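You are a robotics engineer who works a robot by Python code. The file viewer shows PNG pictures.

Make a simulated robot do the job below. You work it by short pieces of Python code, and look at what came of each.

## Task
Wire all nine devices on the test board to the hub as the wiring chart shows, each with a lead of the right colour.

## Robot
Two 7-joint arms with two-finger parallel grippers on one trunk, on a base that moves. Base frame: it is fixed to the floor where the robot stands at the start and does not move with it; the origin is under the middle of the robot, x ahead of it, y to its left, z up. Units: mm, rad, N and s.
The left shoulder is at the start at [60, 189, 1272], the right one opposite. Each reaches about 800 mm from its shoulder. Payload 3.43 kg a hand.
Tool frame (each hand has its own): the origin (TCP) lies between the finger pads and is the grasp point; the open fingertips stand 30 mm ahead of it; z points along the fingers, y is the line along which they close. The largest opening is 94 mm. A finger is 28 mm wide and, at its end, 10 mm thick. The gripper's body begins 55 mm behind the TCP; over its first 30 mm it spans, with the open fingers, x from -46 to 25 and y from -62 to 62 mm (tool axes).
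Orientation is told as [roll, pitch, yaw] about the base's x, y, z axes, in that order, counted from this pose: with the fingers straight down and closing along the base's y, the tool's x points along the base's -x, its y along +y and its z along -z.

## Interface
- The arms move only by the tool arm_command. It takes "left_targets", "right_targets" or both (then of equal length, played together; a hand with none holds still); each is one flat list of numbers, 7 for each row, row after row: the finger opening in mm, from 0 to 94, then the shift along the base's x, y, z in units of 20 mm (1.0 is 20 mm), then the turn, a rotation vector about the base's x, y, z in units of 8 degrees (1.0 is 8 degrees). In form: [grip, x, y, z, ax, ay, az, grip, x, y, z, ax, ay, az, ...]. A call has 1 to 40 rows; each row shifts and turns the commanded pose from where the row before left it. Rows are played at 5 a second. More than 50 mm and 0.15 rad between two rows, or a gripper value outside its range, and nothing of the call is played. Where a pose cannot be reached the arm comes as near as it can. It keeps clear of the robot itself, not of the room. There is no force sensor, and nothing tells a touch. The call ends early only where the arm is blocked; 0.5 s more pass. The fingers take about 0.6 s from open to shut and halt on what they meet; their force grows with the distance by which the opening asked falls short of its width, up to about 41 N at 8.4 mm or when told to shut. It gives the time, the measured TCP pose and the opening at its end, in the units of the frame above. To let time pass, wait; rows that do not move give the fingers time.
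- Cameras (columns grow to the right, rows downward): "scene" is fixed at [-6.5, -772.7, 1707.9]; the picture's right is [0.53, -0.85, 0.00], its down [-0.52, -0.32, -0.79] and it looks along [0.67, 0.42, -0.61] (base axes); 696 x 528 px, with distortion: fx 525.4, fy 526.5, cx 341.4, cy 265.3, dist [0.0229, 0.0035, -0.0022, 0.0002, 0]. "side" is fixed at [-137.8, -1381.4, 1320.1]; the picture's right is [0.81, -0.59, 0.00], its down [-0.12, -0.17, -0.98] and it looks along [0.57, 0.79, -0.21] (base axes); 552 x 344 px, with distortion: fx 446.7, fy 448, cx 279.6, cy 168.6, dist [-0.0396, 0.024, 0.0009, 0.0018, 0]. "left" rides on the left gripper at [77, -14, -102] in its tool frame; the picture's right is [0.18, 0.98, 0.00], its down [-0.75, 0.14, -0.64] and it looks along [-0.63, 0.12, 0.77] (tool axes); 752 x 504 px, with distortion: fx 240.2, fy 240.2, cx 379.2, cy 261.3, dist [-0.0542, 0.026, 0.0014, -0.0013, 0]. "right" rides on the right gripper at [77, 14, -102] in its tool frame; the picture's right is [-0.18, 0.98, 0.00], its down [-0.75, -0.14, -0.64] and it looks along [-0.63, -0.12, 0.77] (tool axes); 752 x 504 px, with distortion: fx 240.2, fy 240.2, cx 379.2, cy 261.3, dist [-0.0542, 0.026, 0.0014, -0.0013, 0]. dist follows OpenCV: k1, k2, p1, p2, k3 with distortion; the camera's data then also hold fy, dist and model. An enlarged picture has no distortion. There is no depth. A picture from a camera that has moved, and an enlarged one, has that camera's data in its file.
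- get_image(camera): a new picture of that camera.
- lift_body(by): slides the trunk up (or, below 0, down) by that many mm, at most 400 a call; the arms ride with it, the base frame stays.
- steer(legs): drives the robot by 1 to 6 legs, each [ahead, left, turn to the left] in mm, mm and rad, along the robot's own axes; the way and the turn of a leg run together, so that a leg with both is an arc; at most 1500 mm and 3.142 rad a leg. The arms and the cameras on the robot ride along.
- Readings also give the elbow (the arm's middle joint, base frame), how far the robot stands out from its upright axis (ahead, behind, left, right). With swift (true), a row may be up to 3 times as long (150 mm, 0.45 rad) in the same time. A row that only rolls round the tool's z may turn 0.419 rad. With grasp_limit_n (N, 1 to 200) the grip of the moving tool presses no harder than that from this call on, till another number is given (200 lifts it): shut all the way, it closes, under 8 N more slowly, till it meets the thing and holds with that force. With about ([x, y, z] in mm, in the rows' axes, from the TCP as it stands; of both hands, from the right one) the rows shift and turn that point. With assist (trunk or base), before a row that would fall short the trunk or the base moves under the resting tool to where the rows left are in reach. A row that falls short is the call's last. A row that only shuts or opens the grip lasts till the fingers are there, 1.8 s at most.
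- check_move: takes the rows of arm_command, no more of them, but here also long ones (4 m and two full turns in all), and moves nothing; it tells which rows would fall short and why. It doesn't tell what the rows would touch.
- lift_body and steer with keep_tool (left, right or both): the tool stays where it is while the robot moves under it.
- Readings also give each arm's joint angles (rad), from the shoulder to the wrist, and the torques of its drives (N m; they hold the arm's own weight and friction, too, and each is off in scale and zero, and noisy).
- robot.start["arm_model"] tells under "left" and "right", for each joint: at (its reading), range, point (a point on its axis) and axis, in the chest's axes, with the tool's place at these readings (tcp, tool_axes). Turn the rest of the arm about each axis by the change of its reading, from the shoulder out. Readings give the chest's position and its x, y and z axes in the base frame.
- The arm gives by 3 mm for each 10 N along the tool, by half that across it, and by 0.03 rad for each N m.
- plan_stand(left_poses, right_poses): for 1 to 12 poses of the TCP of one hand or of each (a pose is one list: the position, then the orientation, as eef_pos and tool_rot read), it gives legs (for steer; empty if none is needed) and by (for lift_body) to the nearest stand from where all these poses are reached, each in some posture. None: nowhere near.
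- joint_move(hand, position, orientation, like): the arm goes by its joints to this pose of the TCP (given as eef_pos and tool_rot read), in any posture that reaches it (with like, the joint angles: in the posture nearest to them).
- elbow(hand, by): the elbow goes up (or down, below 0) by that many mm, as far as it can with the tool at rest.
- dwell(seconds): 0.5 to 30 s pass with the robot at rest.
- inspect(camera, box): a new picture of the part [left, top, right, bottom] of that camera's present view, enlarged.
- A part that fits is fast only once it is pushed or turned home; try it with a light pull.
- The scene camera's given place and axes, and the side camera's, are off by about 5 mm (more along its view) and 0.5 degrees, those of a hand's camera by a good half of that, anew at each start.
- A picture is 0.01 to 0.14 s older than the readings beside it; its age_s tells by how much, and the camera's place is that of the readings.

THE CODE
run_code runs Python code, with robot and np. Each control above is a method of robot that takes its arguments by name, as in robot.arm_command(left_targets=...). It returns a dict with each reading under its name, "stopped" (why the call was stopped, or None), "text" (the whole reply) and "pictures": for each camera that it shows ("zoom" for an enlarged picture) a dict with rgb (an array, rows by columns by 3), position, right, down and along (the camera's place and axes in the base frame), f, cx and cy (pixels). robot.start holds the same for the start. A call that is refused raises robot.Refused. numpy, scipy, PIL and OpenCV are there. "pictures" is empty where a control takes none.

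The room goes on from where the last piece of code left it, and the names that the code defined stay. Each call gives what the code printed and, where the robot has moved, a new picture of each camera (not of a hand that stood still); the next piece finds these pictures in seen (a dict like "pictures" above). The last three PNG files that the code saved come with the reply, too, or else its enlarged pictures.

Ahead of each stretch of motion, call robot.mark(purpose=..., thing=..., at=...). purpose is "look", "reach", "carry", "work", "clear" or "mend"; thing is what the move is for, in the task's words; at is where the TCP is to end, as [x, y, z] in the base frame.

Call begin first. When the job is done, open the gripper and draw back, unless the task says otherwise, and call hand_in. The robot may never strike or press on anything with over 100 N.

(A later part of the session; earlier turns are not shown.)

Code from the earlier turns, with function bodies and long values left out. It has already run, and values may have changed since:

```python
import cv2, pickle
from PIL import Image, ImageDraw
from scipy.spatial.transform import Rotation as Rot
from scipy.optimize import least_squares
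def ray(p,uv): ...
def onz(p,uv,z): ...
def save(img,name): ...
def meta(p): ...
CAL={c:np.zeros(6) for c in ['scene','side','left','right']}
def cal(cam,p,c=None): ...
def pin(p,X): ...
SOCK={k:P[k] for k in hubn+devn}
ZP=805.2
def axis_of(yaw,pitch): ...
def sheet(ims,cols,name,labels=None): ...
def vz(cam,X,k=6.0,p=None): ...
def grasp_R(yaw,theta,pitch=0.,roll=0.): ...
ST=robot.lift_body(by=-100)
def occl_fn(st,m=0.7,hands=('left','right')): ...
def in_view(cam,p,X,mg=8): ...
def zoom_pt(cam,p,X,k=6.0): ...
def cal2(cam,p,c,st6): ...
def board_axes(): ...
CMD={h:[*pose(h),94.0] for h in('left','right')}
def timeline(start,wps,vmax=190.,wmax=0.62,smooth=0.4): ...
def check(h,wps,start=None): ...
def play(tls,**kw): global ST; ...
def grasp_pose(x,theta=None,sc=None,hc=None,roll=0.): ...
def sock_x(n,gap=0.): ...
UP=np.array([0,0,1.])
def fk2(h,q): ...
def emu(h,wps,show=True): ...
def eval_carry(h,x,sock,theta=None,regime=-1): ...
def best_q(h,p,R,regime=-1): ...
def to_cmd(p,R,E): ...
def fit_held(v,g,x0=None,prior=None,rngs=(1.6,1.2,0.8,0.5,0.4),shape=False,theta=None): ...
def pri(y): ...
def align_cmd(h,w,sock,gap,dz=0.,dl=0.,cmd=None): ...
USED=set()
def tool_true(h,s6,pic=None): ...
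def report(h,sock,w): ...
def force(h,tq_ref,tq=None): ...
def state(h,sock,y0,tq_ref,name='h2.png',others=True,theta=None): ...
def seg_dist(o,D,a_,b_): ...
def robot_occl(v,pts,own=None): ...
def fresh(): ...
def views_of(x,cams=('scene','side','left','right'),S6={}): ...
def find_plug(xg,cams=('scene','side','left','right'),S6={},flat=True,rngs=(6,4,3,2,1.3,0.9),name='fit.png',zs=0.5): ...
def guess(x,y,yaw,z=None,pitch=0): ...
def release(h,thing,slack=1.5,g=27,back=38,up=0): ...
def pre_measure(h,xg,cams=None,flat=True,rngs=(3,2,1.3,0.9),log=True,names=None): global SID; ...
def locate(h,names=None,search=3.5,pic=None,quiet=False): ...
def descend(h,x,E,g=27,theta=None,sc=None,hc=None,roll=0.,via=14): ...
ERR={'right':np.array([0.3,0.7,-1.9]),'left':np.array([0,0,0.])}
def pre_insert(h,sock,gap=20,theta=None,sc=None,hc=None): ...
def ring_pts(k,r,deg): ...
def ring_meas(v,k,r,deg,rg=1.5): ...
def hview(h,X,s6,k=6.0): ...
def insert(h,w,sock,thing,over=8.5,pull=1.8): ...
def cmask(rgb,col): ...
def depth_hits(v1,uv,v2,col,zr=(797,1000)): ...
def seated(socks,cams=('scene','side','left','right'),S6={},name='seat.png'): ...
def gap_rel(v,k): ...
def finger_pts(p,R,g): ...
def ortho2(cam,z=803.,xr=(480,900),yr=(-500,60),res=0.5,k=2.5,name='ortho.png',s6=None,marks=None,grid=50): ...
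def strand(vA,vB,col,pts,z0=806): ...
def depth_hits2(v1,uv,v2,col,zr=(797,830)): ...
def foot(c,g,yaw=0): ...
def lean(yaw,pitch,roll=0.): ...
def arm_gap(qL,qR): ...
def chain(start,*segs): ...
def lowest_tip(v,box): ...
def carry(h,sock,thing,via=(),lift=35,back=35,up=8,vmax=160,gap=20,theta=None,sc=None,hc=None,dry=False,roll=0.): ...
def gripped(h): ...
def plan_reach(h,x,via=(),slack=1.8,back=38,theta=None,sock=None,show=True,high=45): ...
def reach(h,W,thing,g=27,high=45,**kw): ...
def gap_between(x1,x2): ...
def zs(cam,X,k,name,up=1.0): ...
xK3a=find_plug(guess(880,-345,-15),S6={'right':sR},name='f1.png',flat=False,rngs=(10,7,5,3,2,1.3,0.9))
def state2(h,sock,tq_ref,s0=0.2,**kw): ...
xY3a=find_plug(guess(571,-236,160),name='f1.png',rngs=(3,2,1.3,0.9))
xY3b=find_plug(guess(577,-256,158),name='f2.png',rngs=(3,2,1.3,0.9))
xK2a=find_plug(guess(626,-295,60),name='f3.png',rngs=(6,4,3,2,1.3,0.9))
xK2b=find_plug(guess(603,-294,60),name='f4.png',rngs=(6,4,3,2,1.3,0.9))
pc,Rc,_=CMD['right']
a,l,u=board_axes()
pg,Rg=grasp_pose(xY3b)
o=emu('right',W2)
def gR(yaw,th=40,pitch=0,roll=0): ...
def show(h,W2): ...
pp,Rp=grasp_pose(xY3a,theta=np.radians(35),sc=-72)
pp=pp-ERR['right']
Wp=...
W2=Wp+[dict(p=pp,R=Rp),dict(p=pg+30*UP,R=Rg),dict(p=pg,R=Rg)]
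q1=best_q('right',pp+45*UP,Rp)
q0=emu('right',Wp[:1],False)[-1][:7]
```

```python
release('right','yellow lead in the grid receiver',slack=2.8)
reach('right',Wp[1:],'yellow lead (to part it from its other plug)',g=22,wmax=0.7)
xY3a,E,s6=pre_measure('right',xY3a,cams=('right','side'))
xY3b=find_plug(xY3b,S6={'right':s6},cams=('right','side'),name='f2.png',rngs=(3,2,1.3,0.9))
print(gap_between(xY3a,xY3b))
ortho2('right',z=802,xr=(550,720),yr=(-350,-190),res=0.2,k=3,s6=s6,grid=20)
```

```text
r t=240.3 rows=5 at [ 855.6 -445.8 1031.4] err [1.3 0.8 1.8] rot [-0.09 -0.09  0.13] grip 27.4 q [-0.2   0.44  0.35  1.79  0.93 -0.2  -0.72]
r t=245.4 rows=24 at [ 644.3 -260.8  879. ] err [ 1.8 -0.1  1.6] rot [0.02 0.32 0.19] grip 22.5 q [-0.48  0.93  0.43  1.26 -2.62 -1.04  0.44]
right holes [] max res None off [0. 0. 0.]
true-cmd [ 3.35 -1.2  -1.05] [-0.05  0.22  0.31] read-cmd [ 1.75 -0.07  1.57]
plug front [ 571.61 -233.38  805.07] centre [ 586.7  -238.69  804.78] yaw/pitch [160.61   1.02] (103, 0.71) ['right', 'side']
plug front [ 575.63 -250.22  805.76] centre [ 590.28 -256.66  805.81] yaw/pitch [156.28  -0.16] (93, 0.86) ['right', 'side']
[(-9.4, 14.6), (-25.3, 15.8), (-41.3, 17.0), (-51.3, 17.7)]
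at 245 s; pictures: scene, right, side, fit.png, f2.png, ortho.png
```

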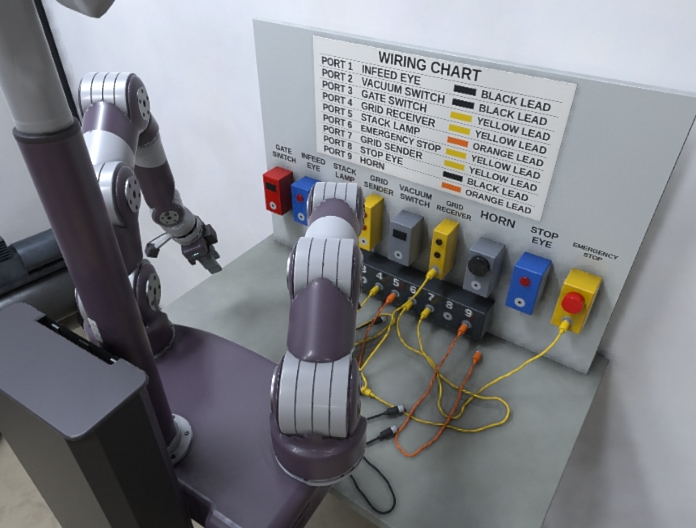

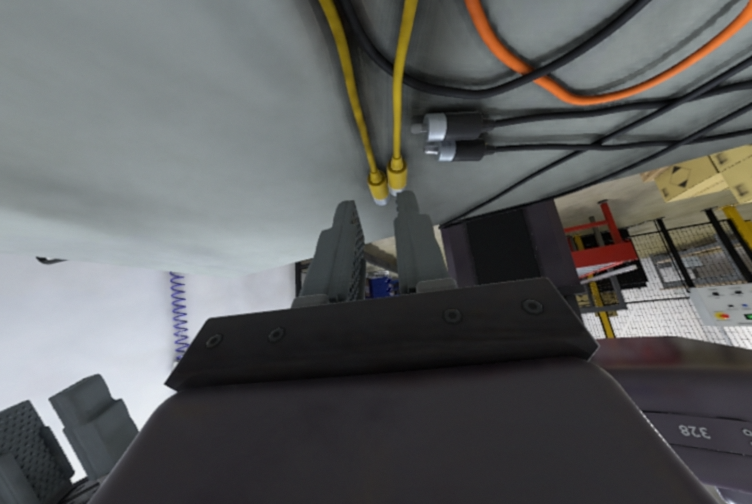

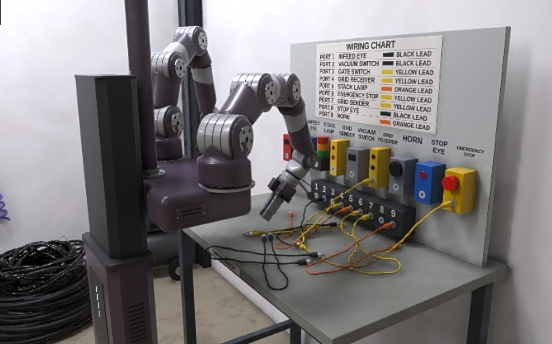

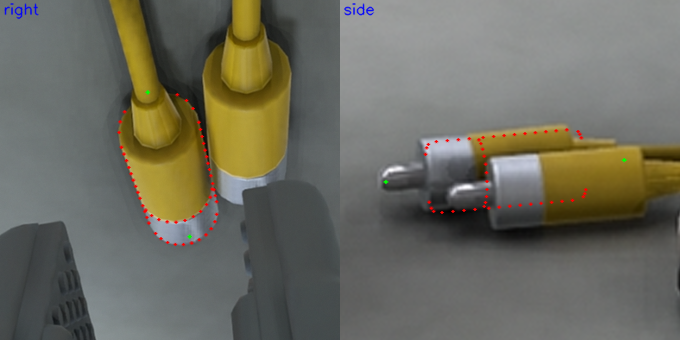

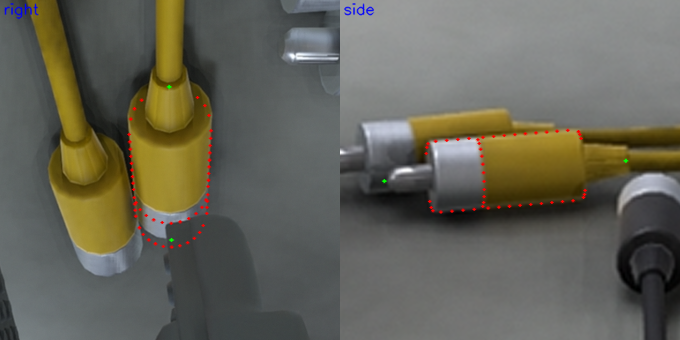

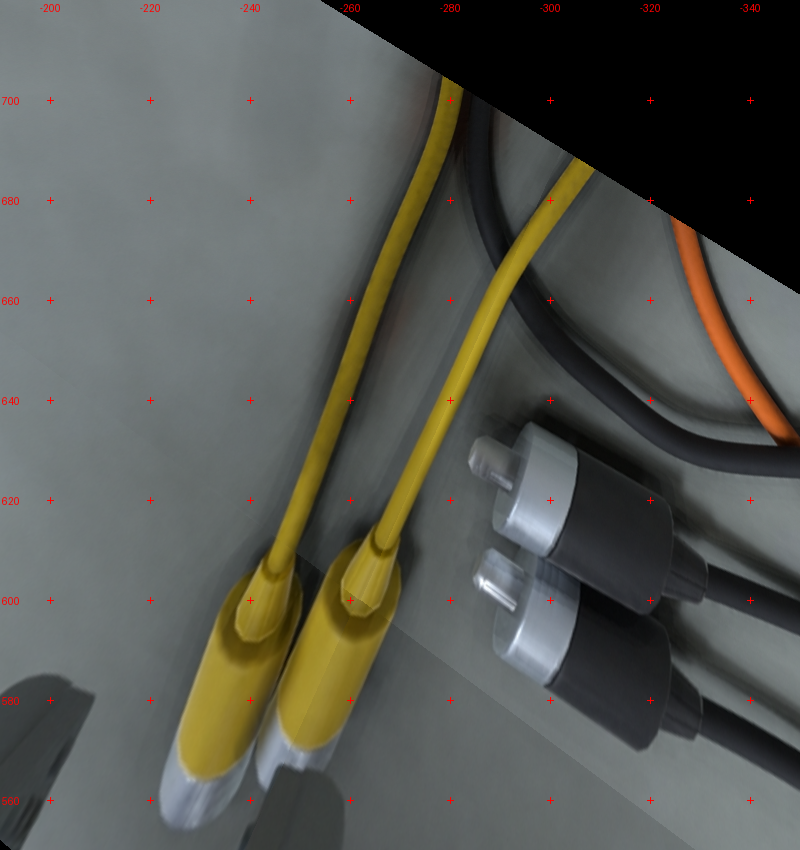

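```python
xp=xY3a.copy(); xp[2]=ZP; xp[4]=0; xp[:3]+=0.6*np.array([-np.sin(xp[3]),np.cos(xp[3]),0])
robot.mark(purpose='reach',thing='yellow lead (to part it from its other plug)',at=[float(v) for v in grasp_pose(xp,np.radians(35),-72,-5.6)[0]])
CMD['right'][2]=10.5
descend('right',xp,E,g=10.5,theta=np.radians(35),sc=-72,hc=-5.6)
print(ST['right_grip_width'])
if 1<ST['right_grip_width']<6:
    p0,R0_,_=CMD['right']; c_=np.array([715,-285,0.]); Rz=Rot.from_euler('z',-15,degrees=True).as_matrix()
    p1=c_+Rz@(p0-c_); R1=Rz@R0_
    robot.mark(purpose='carry',thing='yellow plug, aside from its other plug',at=[float(v) for v in p1])
    tl=timeline(CMD['right'],[dict(p=p0*0.8+p1*0.2+3*UP,v=40),dict(p=p1+1.5*UP,R=R1,v=45,w=0.4)],smooth=0.25)+[(p1+1.5*UP,R1,16.)]
    play({'right':tl})
    xg=xY3b.copy(); xg[2]=ZP; xg[4]=0
    pg,Rg=to_cmd(*grasp_pose(xg),E)
    reach('right',[dict(p=p1+24*UP,R=R1,v=100),dict(p=pg+32*UP,R=Rg,v=100)],'yellow lead',g=22,high=32,smooth=0.3)
    x,E,s6=pre_measure('right',xY3b,cams=('right','side'))
```

```text
r t=247.3 rows=6 at [ 641.9 -259.6  835.1] err [ 0.5 -1.   1.4] rot [-0.26  0.18 -0.09] grip 2.2 q [-0.49  1.04  0.44  1.19 -2.61 -0.98  0.42]
2.2
r t=249.1 rows=7 at [ 653.1 -240.2  836.1] err [2.4 0.2 0.9] rot [-0.32 -0.17 -0.09] grip 16.1 q [-0.48  1.    0.46  1.23 -2.44 -0.89  0.51]
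r t=251.3 rows=6 at [ 605.4 -264.7  865.6] err [ 1.9 -2.   1.1] rot [-0.27 -0.07  0.  ] grip 21.8 q [-0.48  0.88  0.51  1.36 -2.49 -0.97  0.37]
right holes [] max res None off [0. 0. 0.]
true-cmd [ 1.82 -1.24 -1.58] [-0.33  0.04 -0.09] read-cmd [ 1.94 -1.98  1.13]
plug front [ 577.02 -249.93  804.38] centre [ 591.53 -256.64  804.55] yaw/pitch [155.17  -0.6 ] (103, 0.63) ['right', 'side']
at 251 s; pictures: scene, right, side, fit.png
```

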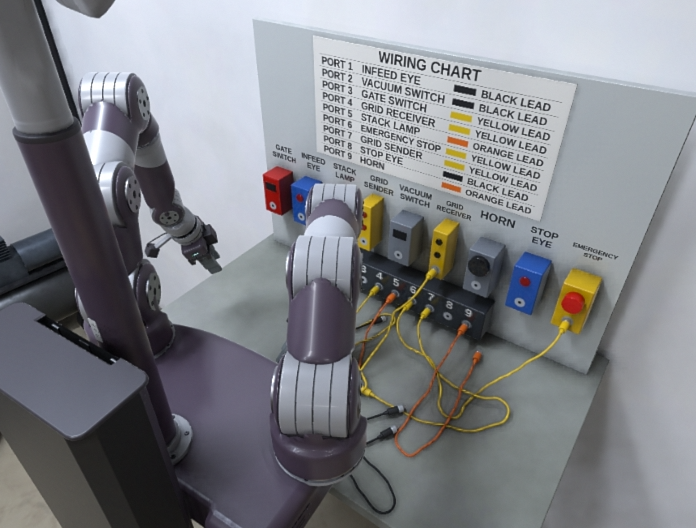

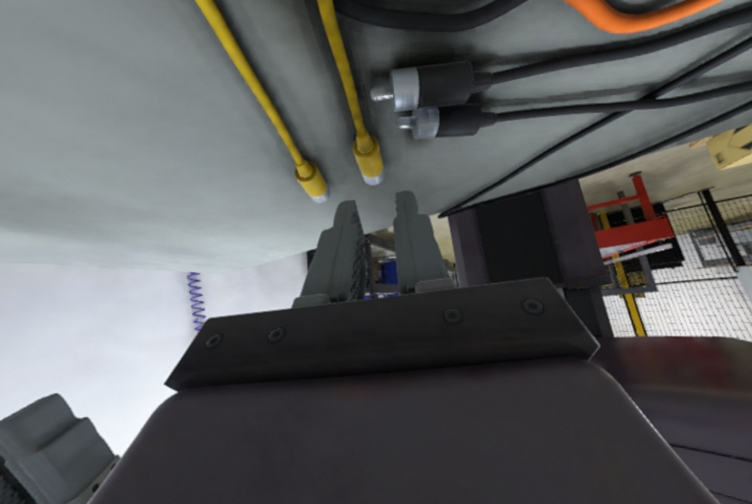

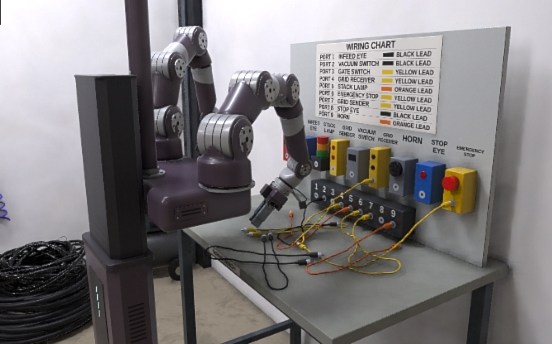

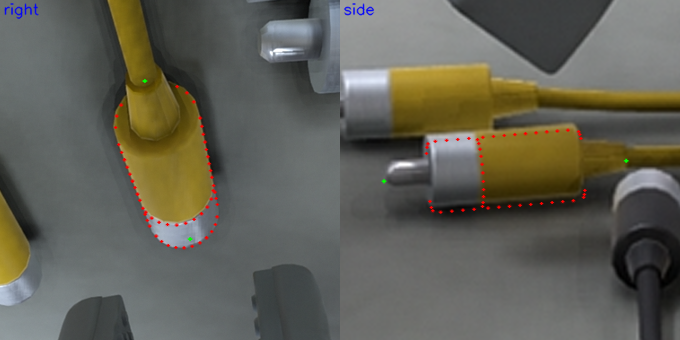

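```python
descend('right',x,E,g=22)
print(gripped('right'))
viaY=[dict(p=np.array([660,-270,925.]),R=gR(132,40)),dict(p=np.array([710,-265,945.]),R=gR(92,44)),dict(p=np.array([775,-258,930.]),R=gR(45,46))]
carry('right','p3','yellow lead to port 3',lift=40,back=32,up=12,via=viaY,dry=True)
```

```text
r t=252.9 rows=5 at [ 608.1 -262.7  833.2] err [2.2 0.2 1.1] rot [-0.22  0.19  0.33] grip 13.0 q [-0.48  0.98  0.51  1.29 -2.48 -0.95  0.35]
True
every row is in reach
    [-0.48  0.88  0.51  1.36 -2.48 -0.97  0.37  0.    0.  ] phi 158
    [-0.35  0.75  0.49  1.43 -2.33 -0.96  0.53  0.06  0.  ] phi 153
    [-0.28  0.58  0.62  1.57 -1.73 -0.75  0.55  0.    0.  ] phi 158
    [-0.44  0.43  0.94  1.42 -0.55 -0.49  0.25  0.    0.  ] phi 160
    [-0.65  0.92  0.41  1.33  1.39 -0.44 -0.79  0.    0.  ] phi 152
    [-0.6   1.06  0.3   1.24  1.48 -0.41 -0.94  0.    0.  ] phi 149
at 253 s; pictures: scene, right, side
```

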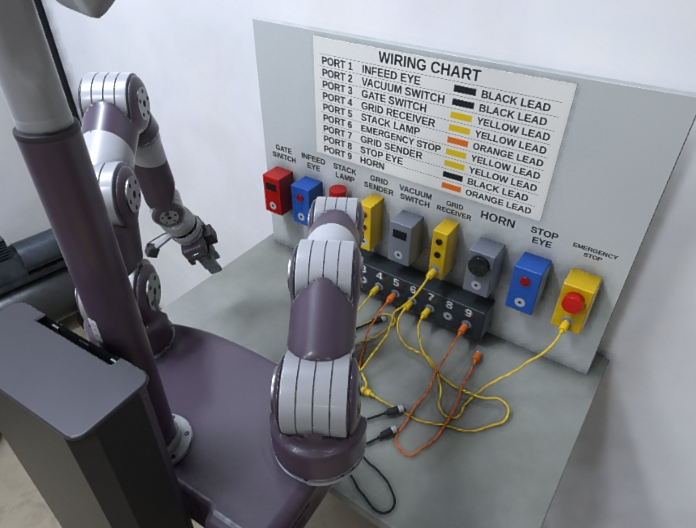

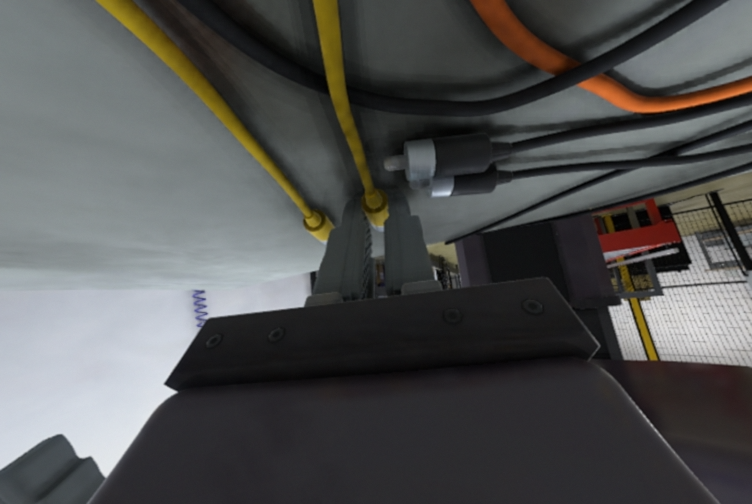

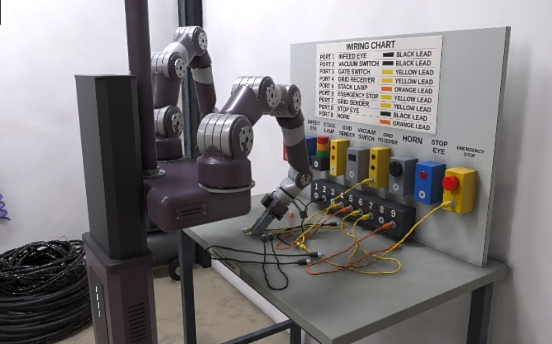

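```python
carry('right','p3','yellow lead to port 3',lift=40,back=32,up=12,via=viaY)
tq0=np.array(ST['right_joint torques'])
w,y=state2('right','p3',tq0,others=False)
zs('side',(740,-330,830),4,'s2.png',1.8)
```

```text
every row is in reach
r t=259.6 rows=29 at [ 871.8 -253.   882.3] err [1.  0.3 2. ] rot [-0.08  0.13  0.24] grip 12.9 q [-0.6   1.02  0.33  1.24  1.5  -0.41 -0.96]
inliers 58
right holes ['p1', 'p8', 'horn'] max res 0.3 off [1.26 0.64 1.14]
true-cmd a,l,u [2.18 0.63 0.45] [-0.05  0.09  0.15] F [0. 0. 0.] [-0.08, -12.43, -9.88, -4.24, -0.23, -0.49, 0.0]
in hand [ 0.16  0.24 -0.04] [0.92 0.89] [(11, 10), (9, 9), (16, 15), (15, 12), (11, 11)]
collar gap 18.49  pin lat 0.93 up 1.86  yaw 1.1 pitch 0.8
at 261 s; pictures: scene, right, side, h2.png, s2.png
```

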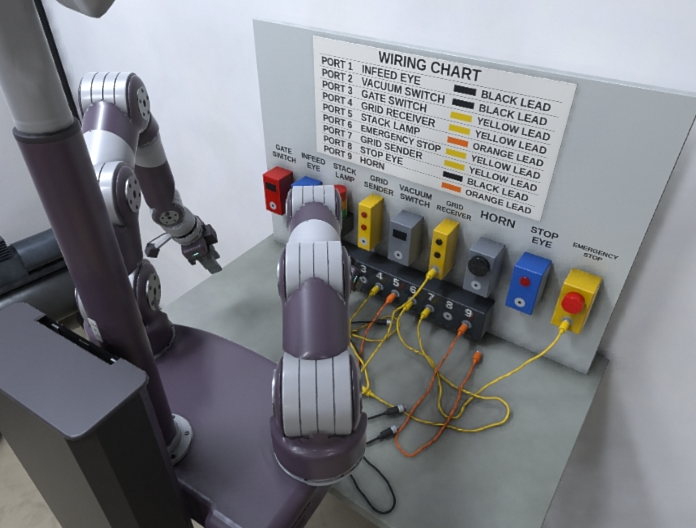

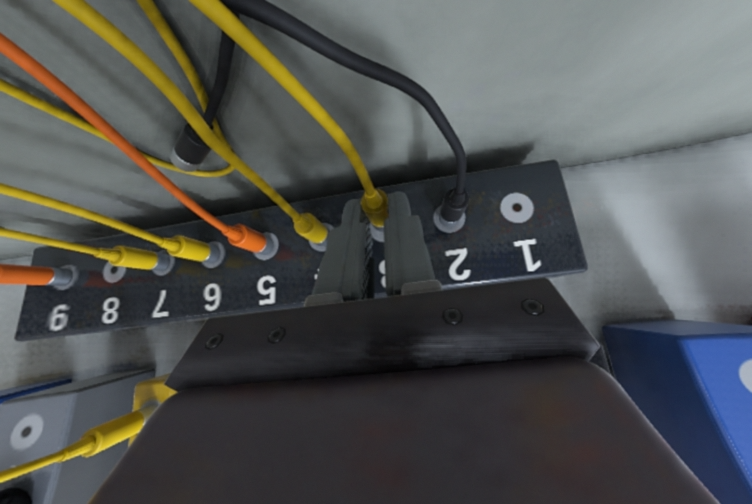

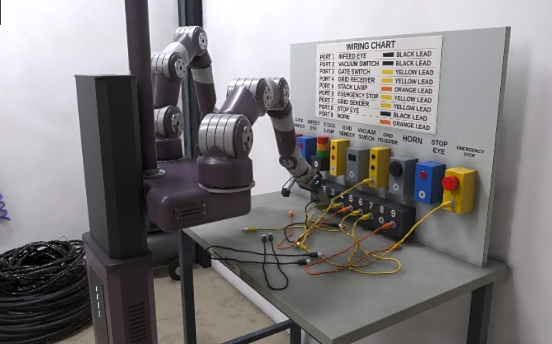

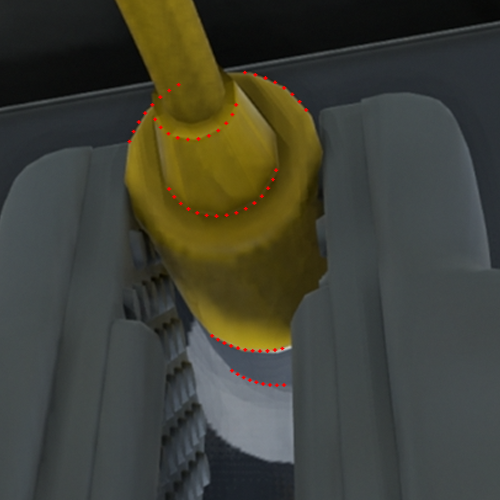

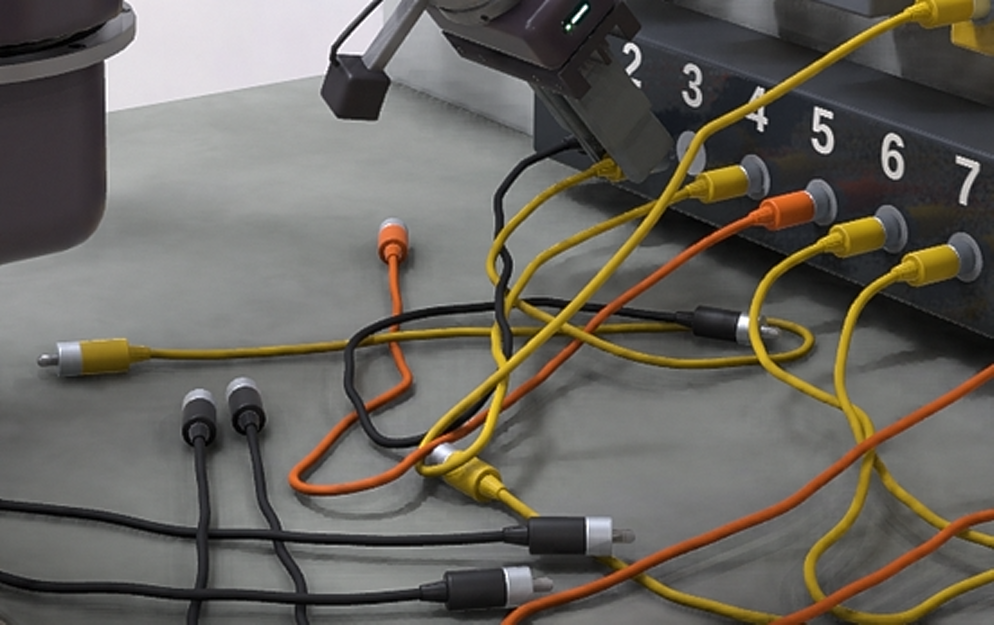

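```python
locate_holes=locate
def locate(h,names=None,search=3.5,pic=None,quiet=False,maxd=330):
    s6,O=locate_holes(h,names,search,pic,True); s_h=s6.copy(); pic=pic or seen[h]; a,l,u=board_axes(); deg=np.arange(0,360,8.); Z={}
    for k in SOCK:
        X=SOCK[k]
        if not in_view(h,pic,X,14): continue
        q=cal(h,pic); d=X-q['position']
        if np.linalg.norm(d)>maxd or (d@a)/np.linalg.norm(d)<0.35: continue
        pts,_=ring_pts(k,11.1,deg)
        if (~occl_fn(ST,2.0)(q,pts)).sum()<12: continue
        z=zoom_pt(h,pic,X,float(np.clip((d@q['along'])*3.5/240,2,6))); z.update({k_:pic[k_] for k_ in('position','right','down','along')}); Z[k]=z
    used={}
    for rg in(2.0,1.2,0.7):
        M=[]
        for k,z in Z.items():
            v=cal2(h,z,CAL[h],s6); pts,_=ring_pts(k,11.1,deg); C=v['position']; hid=occl_fn(ST,2.0)(v,pts)
            uv=pin(v,pts); H_,W_=z['rgb'].shape[:2]; hid|=~((uv[:,0]>14)&(uv[:,0]<W_-14)&(uv[:,1]>14)&(uv[:,1]<H_-14))
            for k2 in USED:
                t=np.linspace(0.4,1,90); Q=C+t[None,:,None]*(pts-C)[:,None,:]-SOCK[k2]; s_=Q@a; r_=np.linalg.norm(Q-s_[...,None]*a,axis=2)
                hid|=(((r_<8.8)&(s_>-33)|(r_<5.5)&(s_>-46))&(s_<0.1)).any(1)
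            if (~hid).sum()<10: continue
            try: d,g_,tg,nr,sc_=ring_meas(v,k,11.1,deg,rg)
            except Exception: continue
            ok=~hid&(g_>0.8)
            if ok.sum()>=10: M.append((k,meta(z),pts[ok],tg[ok],nr[ok],sc_))
        def res(s):
            return np.concatenate([((pin(cal2(h,m,CAL[h],s),pts)-tg)*nr).sum(1)/sc_/0.45 for k,m,pts,tg,nr,sc_ in M]+[(pin(cal2(h,m,CAL[h],s),SOCK[k])[0]-uv)/sg for k,m,uv,sg in O]+[s/np.array([.9,.9,.9,.0015,.0015,.0015])])
        s6=least_squares(res,s6,x_scale=[1,1,1,.001,.001,.001],loss='cauchy',f_scale=1.0).x
        used={k:(len(pts),round(float(np.median(np.abs(((pin(cal2(h,m,CAL[h],s6),pts)-tg)*nr).sum(1)/sc_))),2)) for k,m,pts,tg,nr,sc_ in M}
    if not quiet: print(h,'holes',[o[0] for o in O],'rings',used,'off',np.round(s6[:3],2),'holes only',np.round(s_h[:3],2))
    return s6,O
w,y=state('right','p3',y,tq0,others=False)
```

```text
right holes ['p1', 'p8', 'horn'] rings {'p1': (45, 0.19), 'p2': (30, 0.22), 'p5': (31, 0.14), 'p6': (31, 0.14), 'p7': (19, 0.08), 'p8': (27, 0.1)} off [1.02 0.69 1.13] holes only [1.27 0.61 1.27]
true-cmd a,l,u [1.94 0.63 0.35] [-0.03  0.08  0.12] F [0. 0. 0.] [-0.08, -12.43, -9.88, -4.24, -0.23, -0.49, 0.0]
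in hand [ 0.16  0.22 -0.07] [0.88 0.87] [(11, 11), (9, 9), (16, 15), (15, 13), (11, 10)]
collar gap 18.73  pin lat 0.90 up 1.74  yaw 1.0 pitch 0.8
at 261 s; pictures: h2.png
```

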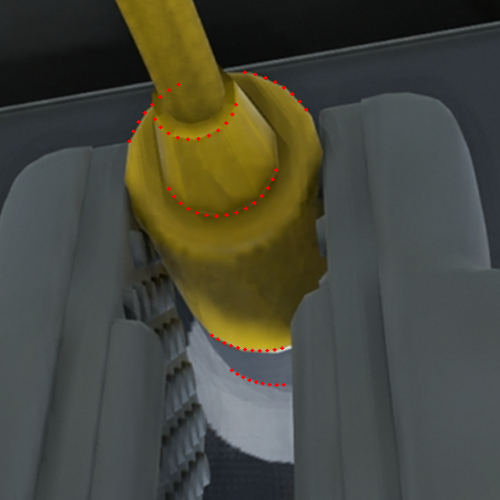

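```python
insert('right',w,'p3','yellow lead into port 3',over=9.5,pull=2.0)
w2,y3=state('right','p3',y,tq0,others=False)
USED.add('p3')
sR,O=locate('right',quiet=True)
xK3a=find_plug(xK3a,S6={'right':sR},name='f1.png',flat=False,rngs=(8,6,4,3,2,1.3,0.9))
zs('scene',(830,-340,825),6,'s3.png',1.3)
```

```text
r t=263.7 rows=10 at [ 891.2 -253.9  880. ] err [3.4 0.5 0.9] rot [0.19 0.01 0.14] grip 13.0 q [-0.58  1.1   0.23  1.2   1.63 -0.39 -1.1 ]
right holes ['p1', 'p8'] rings {'p1': (45, 0.18), 'p2': (30, 0.19), 'p4': (17, 0.17), 'p5': (31, 0.15), 'p6': (31, 0.14), 'p7': (19, 0.05), 'p8': (25, 0.06)} off [-0.19  1.27  0.76] holes only [0.09 1.27 0.88]
true-cmd a,l,u [ 3.75  0.2  -0.14] [ 0.21 -0.13  0.17] F [-1.7 -0.7  0.1] [-0.47, -11.75, -9.3, -3.59, -0.12, -0.53, 0.02]
in hand [0.18 0.16 0.24] [0.68 1.59] [(11, 11), (9, 9), (16, 15), (15, 14), (11, 11)]
collar gap 0.09  pin lat -0.35 up 0.09  yaw -0.2 pitch 0.9
plug front [ 870.03 -348.39  806.15] centre [ 854.78 -344.15  808.49] yaw/pitch [-15.56  -8.41] (110, 0.7) ['scene', 'side', 'right']
at 264 s; pictures: scene, right, side, h2.png, f1.png, s3.png
```

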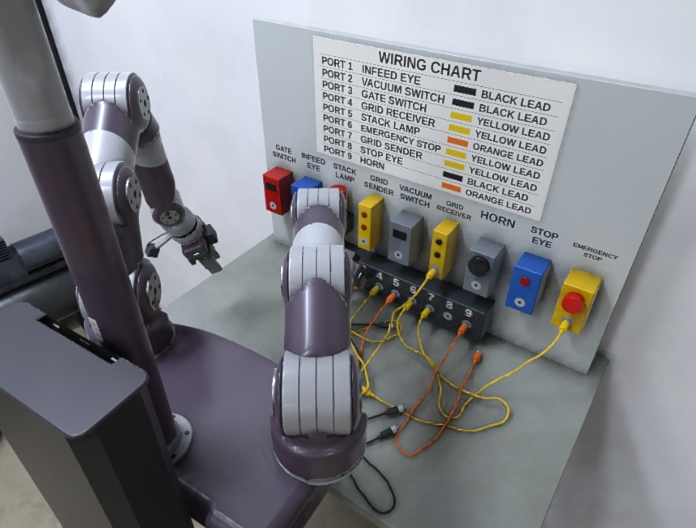

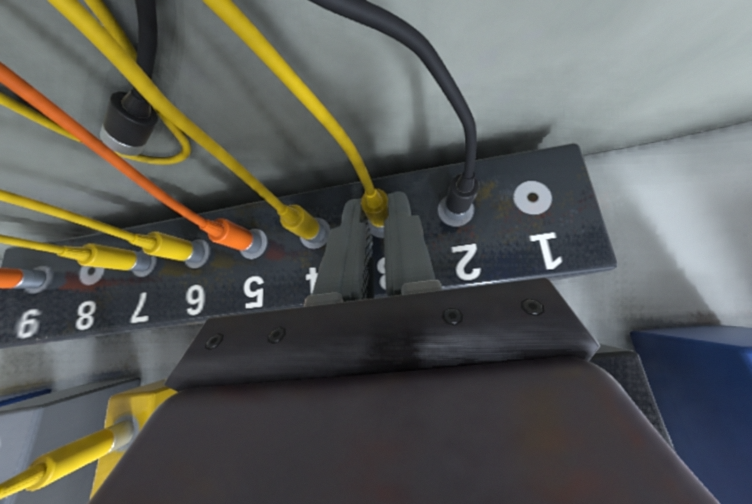

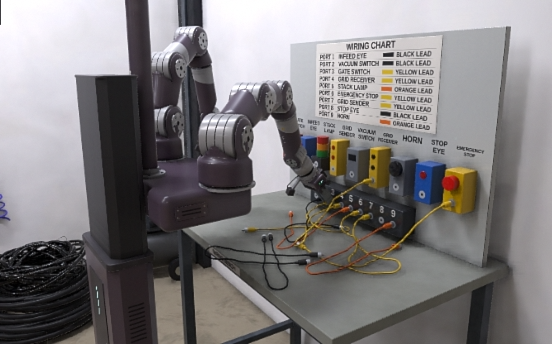

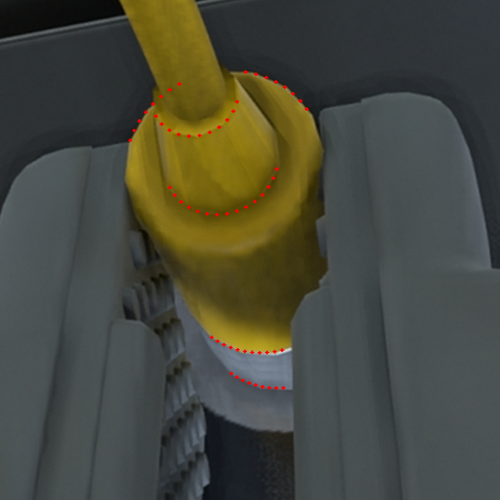

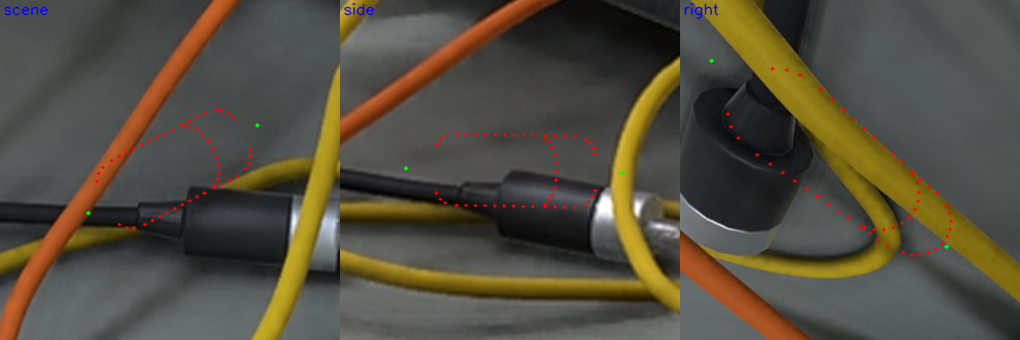

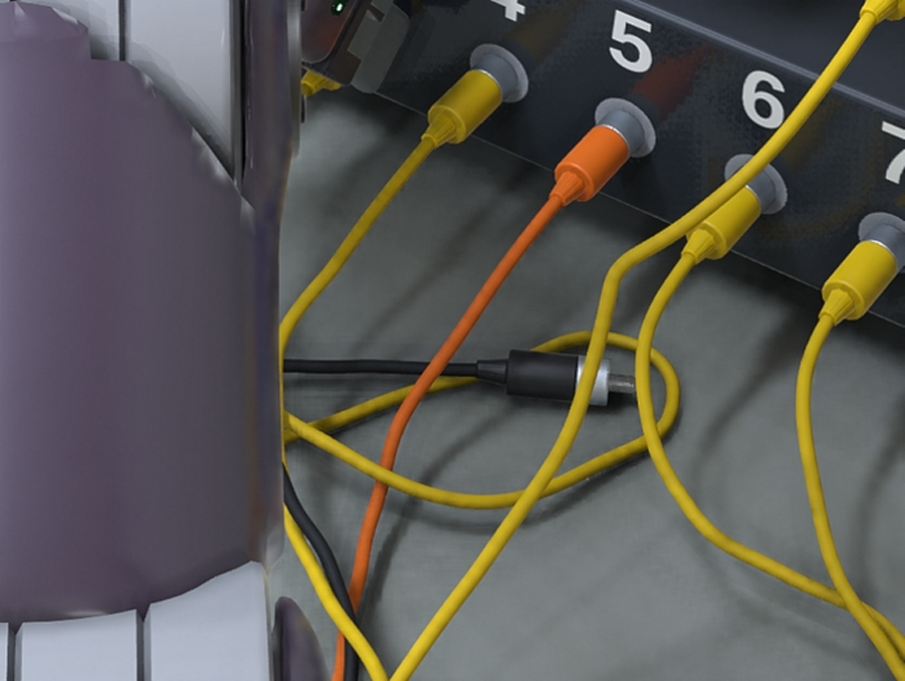

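```python
vS=vz('scene',np.array([830,-340,825.]),6)
pf=onz(vS,np.array([[607/1.3,381/1.3],[510/1.3,373/1.3]]),807.); print(pf)
d=pf[0]-pf[1]
xK3a=find_plug(guess(pf[0,0],pf[0,1],np.degrees(np.arctan2(d[1],d[0])),z=806,pitch=-5),S6={'right':sR},name='f1.png',flat=False,rngs=(4,3,2,1.3,0.9))
vD=vz('side',np.array([790,-350,835.]),5); save(cv2.resize(vD['rgb'],None,fx=2,fy=2,interpolation=cv2.INTER_CUBIC),'s1.png')
```

```text
[[ 856.47 -381.85  807.  ]
 [ 843.56 -354.02  807.  ]]
plug front [ 857.57 -381.92  805.58] centre [ 851.23 -367.23  805.55] yaw/pitch [-66.65   0.1 ] (149, 0.77) ['scene', 'side', 'right']
at 264 s; pictures: f1.png, s1.png
```

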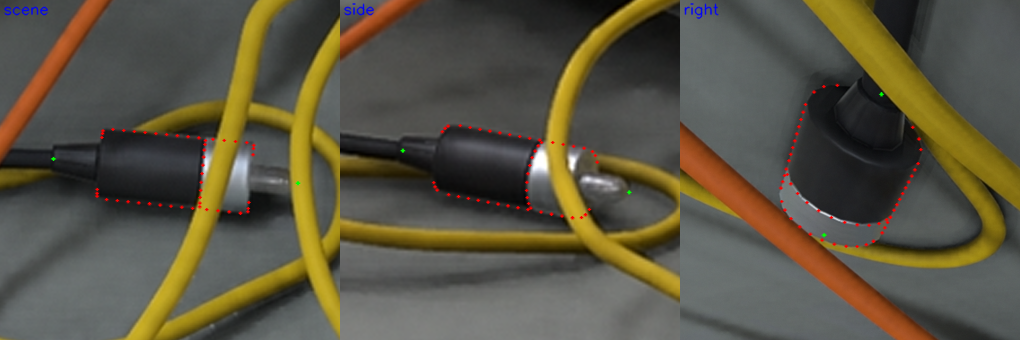

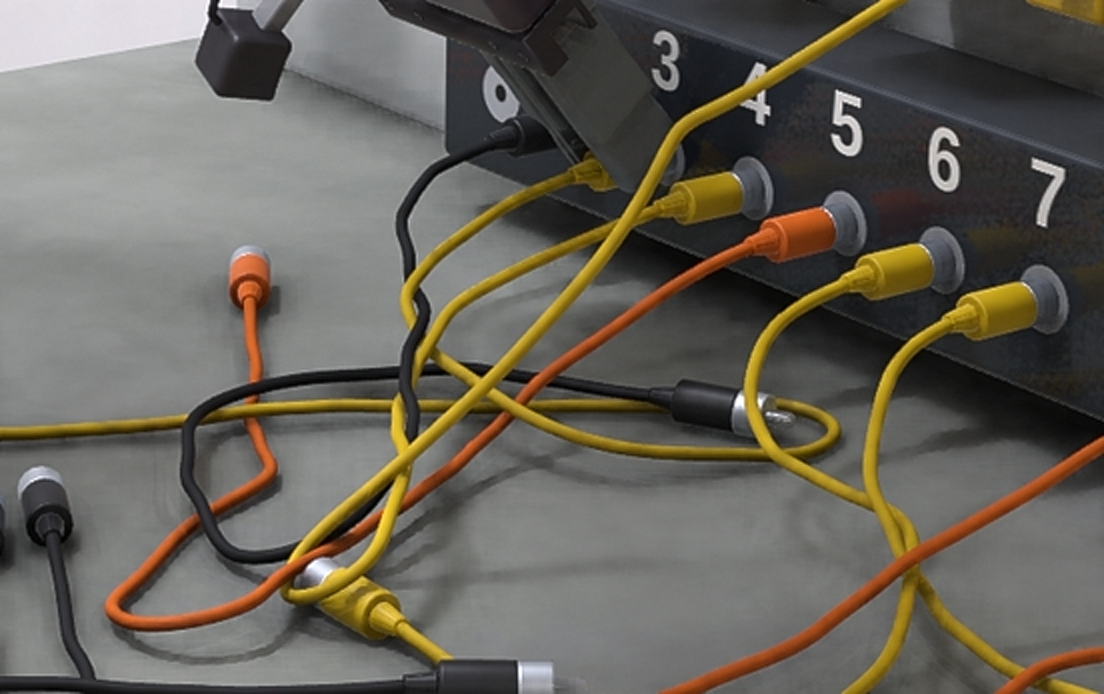

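```python
for h in('left','right'):
    r=eval_carry(h,xK3a,'vacuum')
    print(h,None if r is None else (np.round(r[0],2),round(r[2],2),np.round(r[1][-1],2),r[1][:,7].max()))
def carve(V,cols,xr,yr,zr,res=1.25,need=2):
    X=np.stack(np.meshgrid(np.arange(*xr,res),np.arange(*yr,res),np.arange(*zr,res),indexing='ij'),-1).reshape(-1,3); out={}
    for col in cols:
        cnt=np.zeros(len(X),int); bad=np.zeros(len(X),bool); idx=np.arange(len(X))
        for v in V:
            m=cmask(v['rgb'],col); anyc=cmask(v['rgb'],'Y')|cmask(v['rgb'],'O')|cmask(v['rgb'],'K'); H,W_=m.shape
            P_=X[idx]; u=np.round(pin(v,P_)).astype(int); ok=(u[:,0]>=0)&(u[:,0]<W_)&(u[:,1]>=0)&(u[:,1]<H)&((P_-v['position'])@v['along']>15)
            hit=np.zeros(len(idx),bool); hit[ok]=m[u[ok,1],u[ok,0]]; an=np.ones(len(idx),bool); an[ok]=anyc[u[ok,1],u[ok,0]]
            cnt[idx]+=hit; idx=idx[hit|an]
        out[col]=X[idx][cnt[idx]>=need]
    return out
def plot3(C,xr,yr,name='carve.png',sc=4,marks=None,zr=(798,900)):
    import matplotlib; matplotlib.use('Agg'); import matplotlib.pyplot as plt
    fig,ax=plt.subplots(1,len(C),figsize=(7*len(C),7),squeeze=False)
    for a_,(col,X) in zip(ax[0],C.items()):
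        X=X[np.argsort(X[:,2])]; s=a_.scatter(X[:,1],X[:,0],c=X[:,2],s=3,cmap='turbo',vmin=zr[0],vmax=zr[1]); a_.set_xlim(yr[1],yr[0]); a_.set_ylim(*xr); a_.set_aspect('equal'); a_.grid(); a_.set_title(col); plt.colorbar(s,ax=a_)
    plt.tight_layout(); plt.savefig(name,dpi=80); plt.close()
vS=vz('scene',np.array([820,-345,830.]),6); vD=vz('side',np.array([800,-345,830.]),6)
vR=hview('right',np.array([830,-335,825.]),sR,2.0)
save(vR['rgb'],'r1.png')
try:
    import matplotlib; print('mpl ok')
except Exception as e: print(e)
```

```text
left (array([-0.21,  1.03,  0.59,  1.03, -1.63, -0.55,  0.82]), np.float64(0.0), array([-0.47,  0.36,  1.33,  0.43, -0.64,  0.44,  0.92,  0.  ,  0.  ]), np.float64(0.1005529565461138))
right (array([-0.57,  1.42,  0.13,  0.86,  2.32, -1.05, -0.87]), np.float64(0.54), array([-0.39,  0.7 ,  0.29,  1.53,  1.51, -0.29, -1.15,  0.  ,  0.  ]), np.float64(0.1082724530836518))
No module named 'matplotlib'
at 264 s; pictures: r1.png
```

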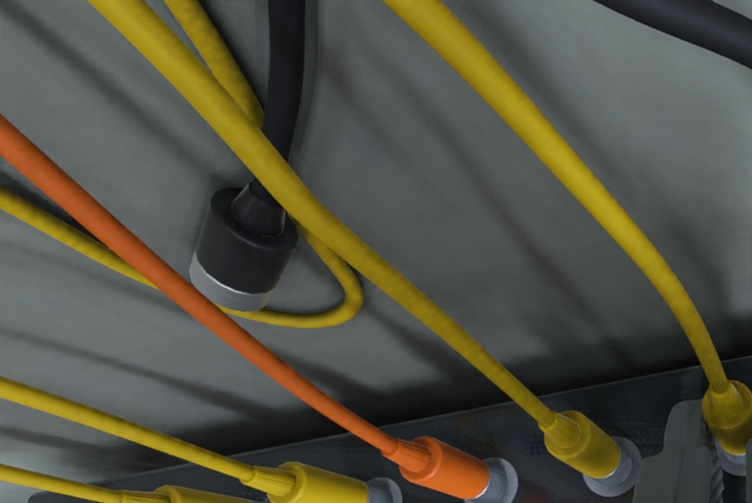

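```python
save(vS['rgb'],'s3.png'); save(cv2.resize(vD['rgb'],None,fx=2,fy=2,interpolation=cv2.INTER_CUBIC),'s1.png'); print(vS['rgb'].shape,vD['rgb'].shape)
```

```text
(524, 696, 3) (347, 552, 3)
at 264 s; pictures: s3.png, s1.png
```

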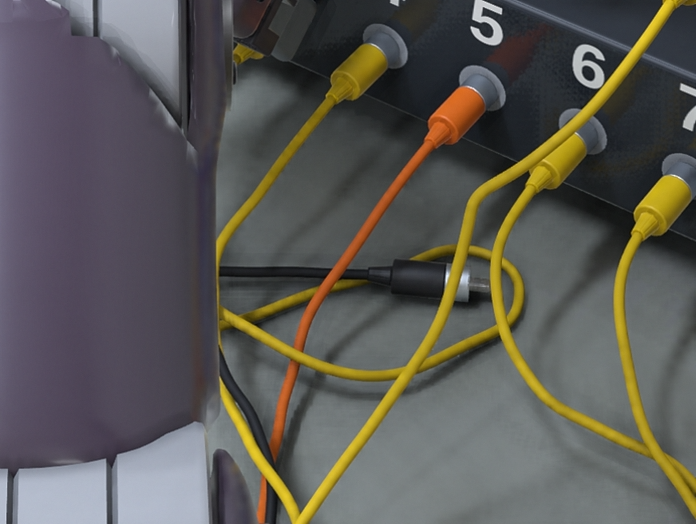

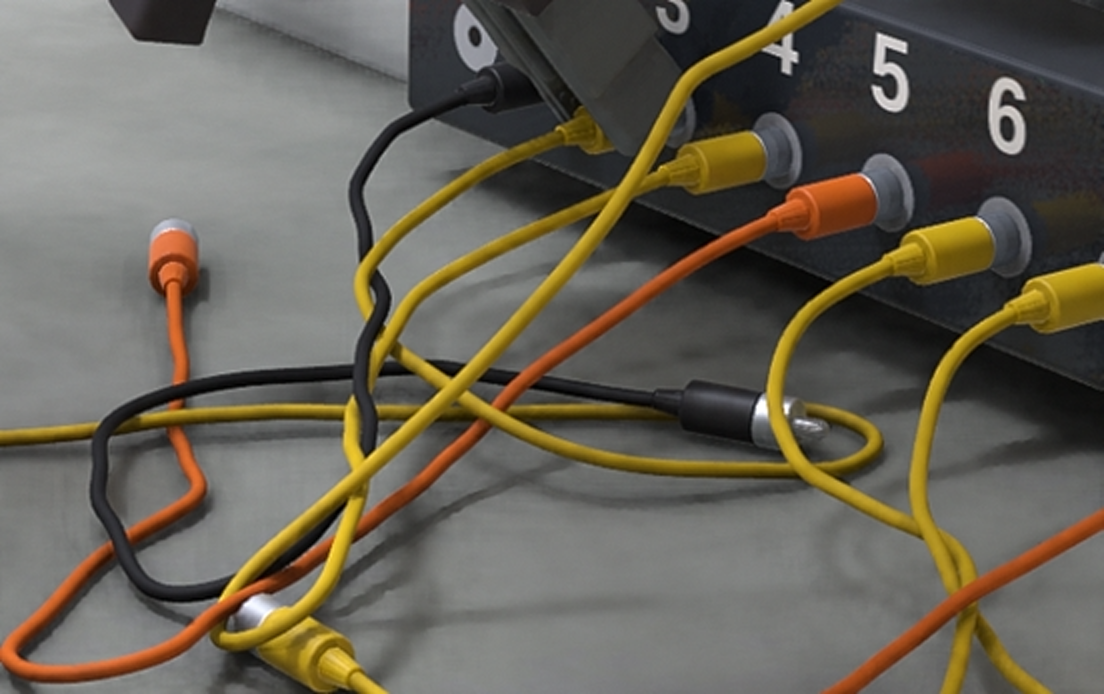

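```python
def dens(pl,n=12):
    pl=np.array(pl,float); return np.concatenate([a_+np.linspace(0,1,n,endpoint=False)[:,None]*(b_-a_) for a_,b_ in zip(pl[:-1],pl[1:])]+[pl[-1:]])
def tri(vA,plA,vB,plB,zr=(797,990)):
    B=dens(plB,25); out=[]
    for uv in np.array(plA,float):
        zs=np.arange(zr[0],zr[1],0.2); d=ray(vA,uv); X=vA['position']+np.outer((zs-vA['position'][2])/d[2],d)
        D=np.linalg.norm(pin(vB,X)[:,None]-B[None],axis=2).min(1); i=D.argmin(); out.append(np.r_[X[i],D[i]])
    return np.array(out)
h2=lambda pl:(np.array(pl,float)+0.5)/2-0.5
ST3={}
ST3['O1b']=tri(vS,[(430,144),(400,181),(370,225),(340,269),(311,311),(295,360),(281,415),(270,470)],vD,h2([(772,222),(700,258),(640,297),(580,340),(523,381),(480,430),(420,483),(360,528),(310,562)]))
ST3['Y4b']=tri(vS,[(330,102),(300,140),(270,179),(245,210),(223,239)],vD,h2([(666,177),(600,204),(540,228),(480,257),(412,297),(385,345),(360,390)]))
ST3['p6']=tri(vS,[(530,191),(506,225),(496,270),(502,330),(522,370),(548,400),(600,428)],vD,h2([(888,267),(830,295),(790,335),(775,385),(785,440),(808,472),(860,502),(915,526)]))
ST3['Y4a']=tri(vS,[(672,5),(630,62),(580,120),(530,160),(476,196),(458,265),(435,335),(400,386),(350,453),(305,518)],vD,h2([(900,-35),(830,3),(760,40),(690,78),(650,155),(600,230),(530,315),(450,395),(360,478),(260,565)]))
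ST3['K3a']=tri(vS,[(368,274),(320,273),(270,272),(225,271)],vD,h2([(655,401),(600,394),(540,382),(480,372),(420,367),(350,373),(270,377),(180,388)]),zr=(797,840))
ST3['Y3R']=tri(vS,[(225,316),(260,335),(300,358),(345,373),(395,374),(440,358),(490,333),(518,300)],vD,h2([(385,345),(430,372),(480,407),(540,440),(600,458),(680,469),(780,471),(840,467),(876,440)]),zr=(797,850))
ST3['Y3L']=np.c_[onz(vS,np.array([(225,325),(270,309),(320,291),(365,281),(415,260),(450,250),(490,256),(514,277)],float),800.6),np.zeros(8)]
for k,v in ST3.items(): print(k,np.round(v,0).astype(int).tolist())
```

```text
O1b [[878, -350, 852, 1], [857, -348, 847, 1], [835, -346, 839, 0], [814, -344, 830, 1], [795, -342, 822, 0], [775, -346, 813, 0], [751, -354, 808, 0], [725, -364, 806, 0]]
Y4b [[880, -302, 852, 0], [856, -301, 848, 0], [832, -301, 845, 0], [814, -300, 841, 0], [799, -298, 836, 0]]
p6 [[874, -398, 852, 0], [855, -397, 848, 0], [834, -404, 843, 0], [848, -402, 798, 0], [805, -431, 827, 1], [791, -449, 833, 0], [797, -469, 823, 0]]
Y4a [[870, -450, 973, 79], [845, -445, 961, 30], [818, -439, 949, 1], [800, -428, 939, 1], [785, -415, 926, 1], [766, -418, 908, 0], [745, -421, 891, 1], [731, -414, 873, 1], [710, -406, 853, 1], [688, -400, 835, 1]]
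K3a [[841, -343, 805, 1], [832, -326, 804, 0], [820, -309, 806, 0], [811, -292, 806, 0]]
Y3R [[772, -316, 825, 0], [772, -332, 822, 0], [773, -350, 819, 0], [779, -367, 813, 0], [793, -382, 809, 0], [814, -391, 805, 0], [840, -401, 802, 0], [862, -402, 803, 0]]
Y3L [[789, -306, 801, 0], [806, -317, 801, 0], [826, -329, 801, 0], [841, -342, 801, 0], [863, -354, 801, 0], [876, -363, 801, 0], [882, -379, 801, 0], [876, -394, 801, 0]]
at 264 s; pictures: none, as the robot has not moved
```

```python
pc,Rc,_=CMD['right']; a,l,u=board_axes(); xg=xK3a.copy(); xg[4]=0; ap=axis_of(xg[3],0)
pg,Rg=grasp_pose(xg,hc=-4.8,roll=np.radians(7)); pg=pg-ERR['right']
Wk=[dict(p=pc+2.2*a-38*Rc[:,2],R=Rc),dict(p=np.array([838,-280,915.]),R=gR(-35,40)),dict(p=pg-50*ap+68*UP,R=Rg)]
viaK=[dict(p=np.array([828,-320,845.]),R=gR(-36,40),v=60),dict(p=np.array([822,-320,880.]),R=gR(-13,40),v=70),dict(p=np.array([818,-330,960.]),R=gR(-6,44))]
pi_,Ri=grasp_pose(sock_x('vacuum',20))
W2=Wk+[dict(p=pg-50*ap+7*UP,R=Rg),dict(p=pg,R=Rg)]+viaK+[dict(p=pi_-28*a+4*UP,R=Ri),dict(p=pi_,R=Ri),dict(p=pi_+29*a,R=Ri)]
show('right',W2)
```

```text
every row is in reach
    [-0.61  0.98  0.28  1.3   1.6  -0.41 -1.03  0.12  0.  ] phi 147
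    [-0.68  1.05  0.19  1.26  2.04 -0.76 -0.97  0.    0.  ] phi 144
    [-0.67  1.17  0.14  1.12  2.28 -1.02 -0.67  0.06  0.  ] phi 139
    [-0.67  1.35  0.14  0.99  2.26 -0.99 -0.64  0.12  0.  ] phi 142
    [-0.58  1.32  0.17  1.03  2.18 -0.92 -0.63  0.08  0.  ] phi 144
    [-0.63  1.13  0.29  1.25  1.83 -0.69 -0.73  0.    0.  ] phi 153
    [-0.57  0.84  0.51  1.43  1.25 -0.51 -0.54  0.    0.  ] phi 160
    [-0.54  0.56  0.57  1.61  1.07 -0.5  -0.51  0.12  0.  ] phi 157
    [-0.45  0.54  0.38  1.69  1.25 -0.34 -0.83  0.01  0.  ] phi 150
    [-0.42  0.65  0.29  1.63  1.34 -0.31 -0.95  0.    0.  ] phi 148
    [-0.39  0.77  0.16  1.58  1.5  -0.28 -1.14  0.01  0.  ] phi 144
arm gap [179, 142, 138, 141, 191, 176, 211, 215, 236, 241, 246]
[ 866. -253.  909.] cam [ 743. -229.  939.] wrist [ 740. -243. 1064.]
[ 838. -280.  915.] cam [ 744. -197.  944.] wrist [ 733. -206. 1068.]
[ 820. -306.  902.] cam [ 781. -188.  932.] wrist [ 752. -196. 1054.]
[ 820. -306.  841.] cam [ 781. -188.  871.] wrist [ 752. -196.  993.]
[ 840. -352.  834.] cam [ 800. -234.  864.] wrist [ 772. -241.  986.]
[ 828. -320.  845.] cam [ 735. -235.  874.] wrist [ 724. -244.  998.]
[ 822. -320.  880.] cam [ 704. -278.  909.] wrist [ 697. -291. 1033.]
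[ 818. -330.  960.] cam [ 694. -303.  980.] wrist [ 680. -315. 1104.]
[ 838. -347. 1002.] cam [ 714. -326. 1031.] wrist [ 710. -340. 1155.]
[ 866. -349.  998.] cam [ 742. -328. 1027.] wrist [ 737. -341. 1151.]
[ 895. -351.  998.] cam [ 771. -329. 1027.] wrist [ 766. -343. 1151.]
at 264 s; pictures: scene, side
```

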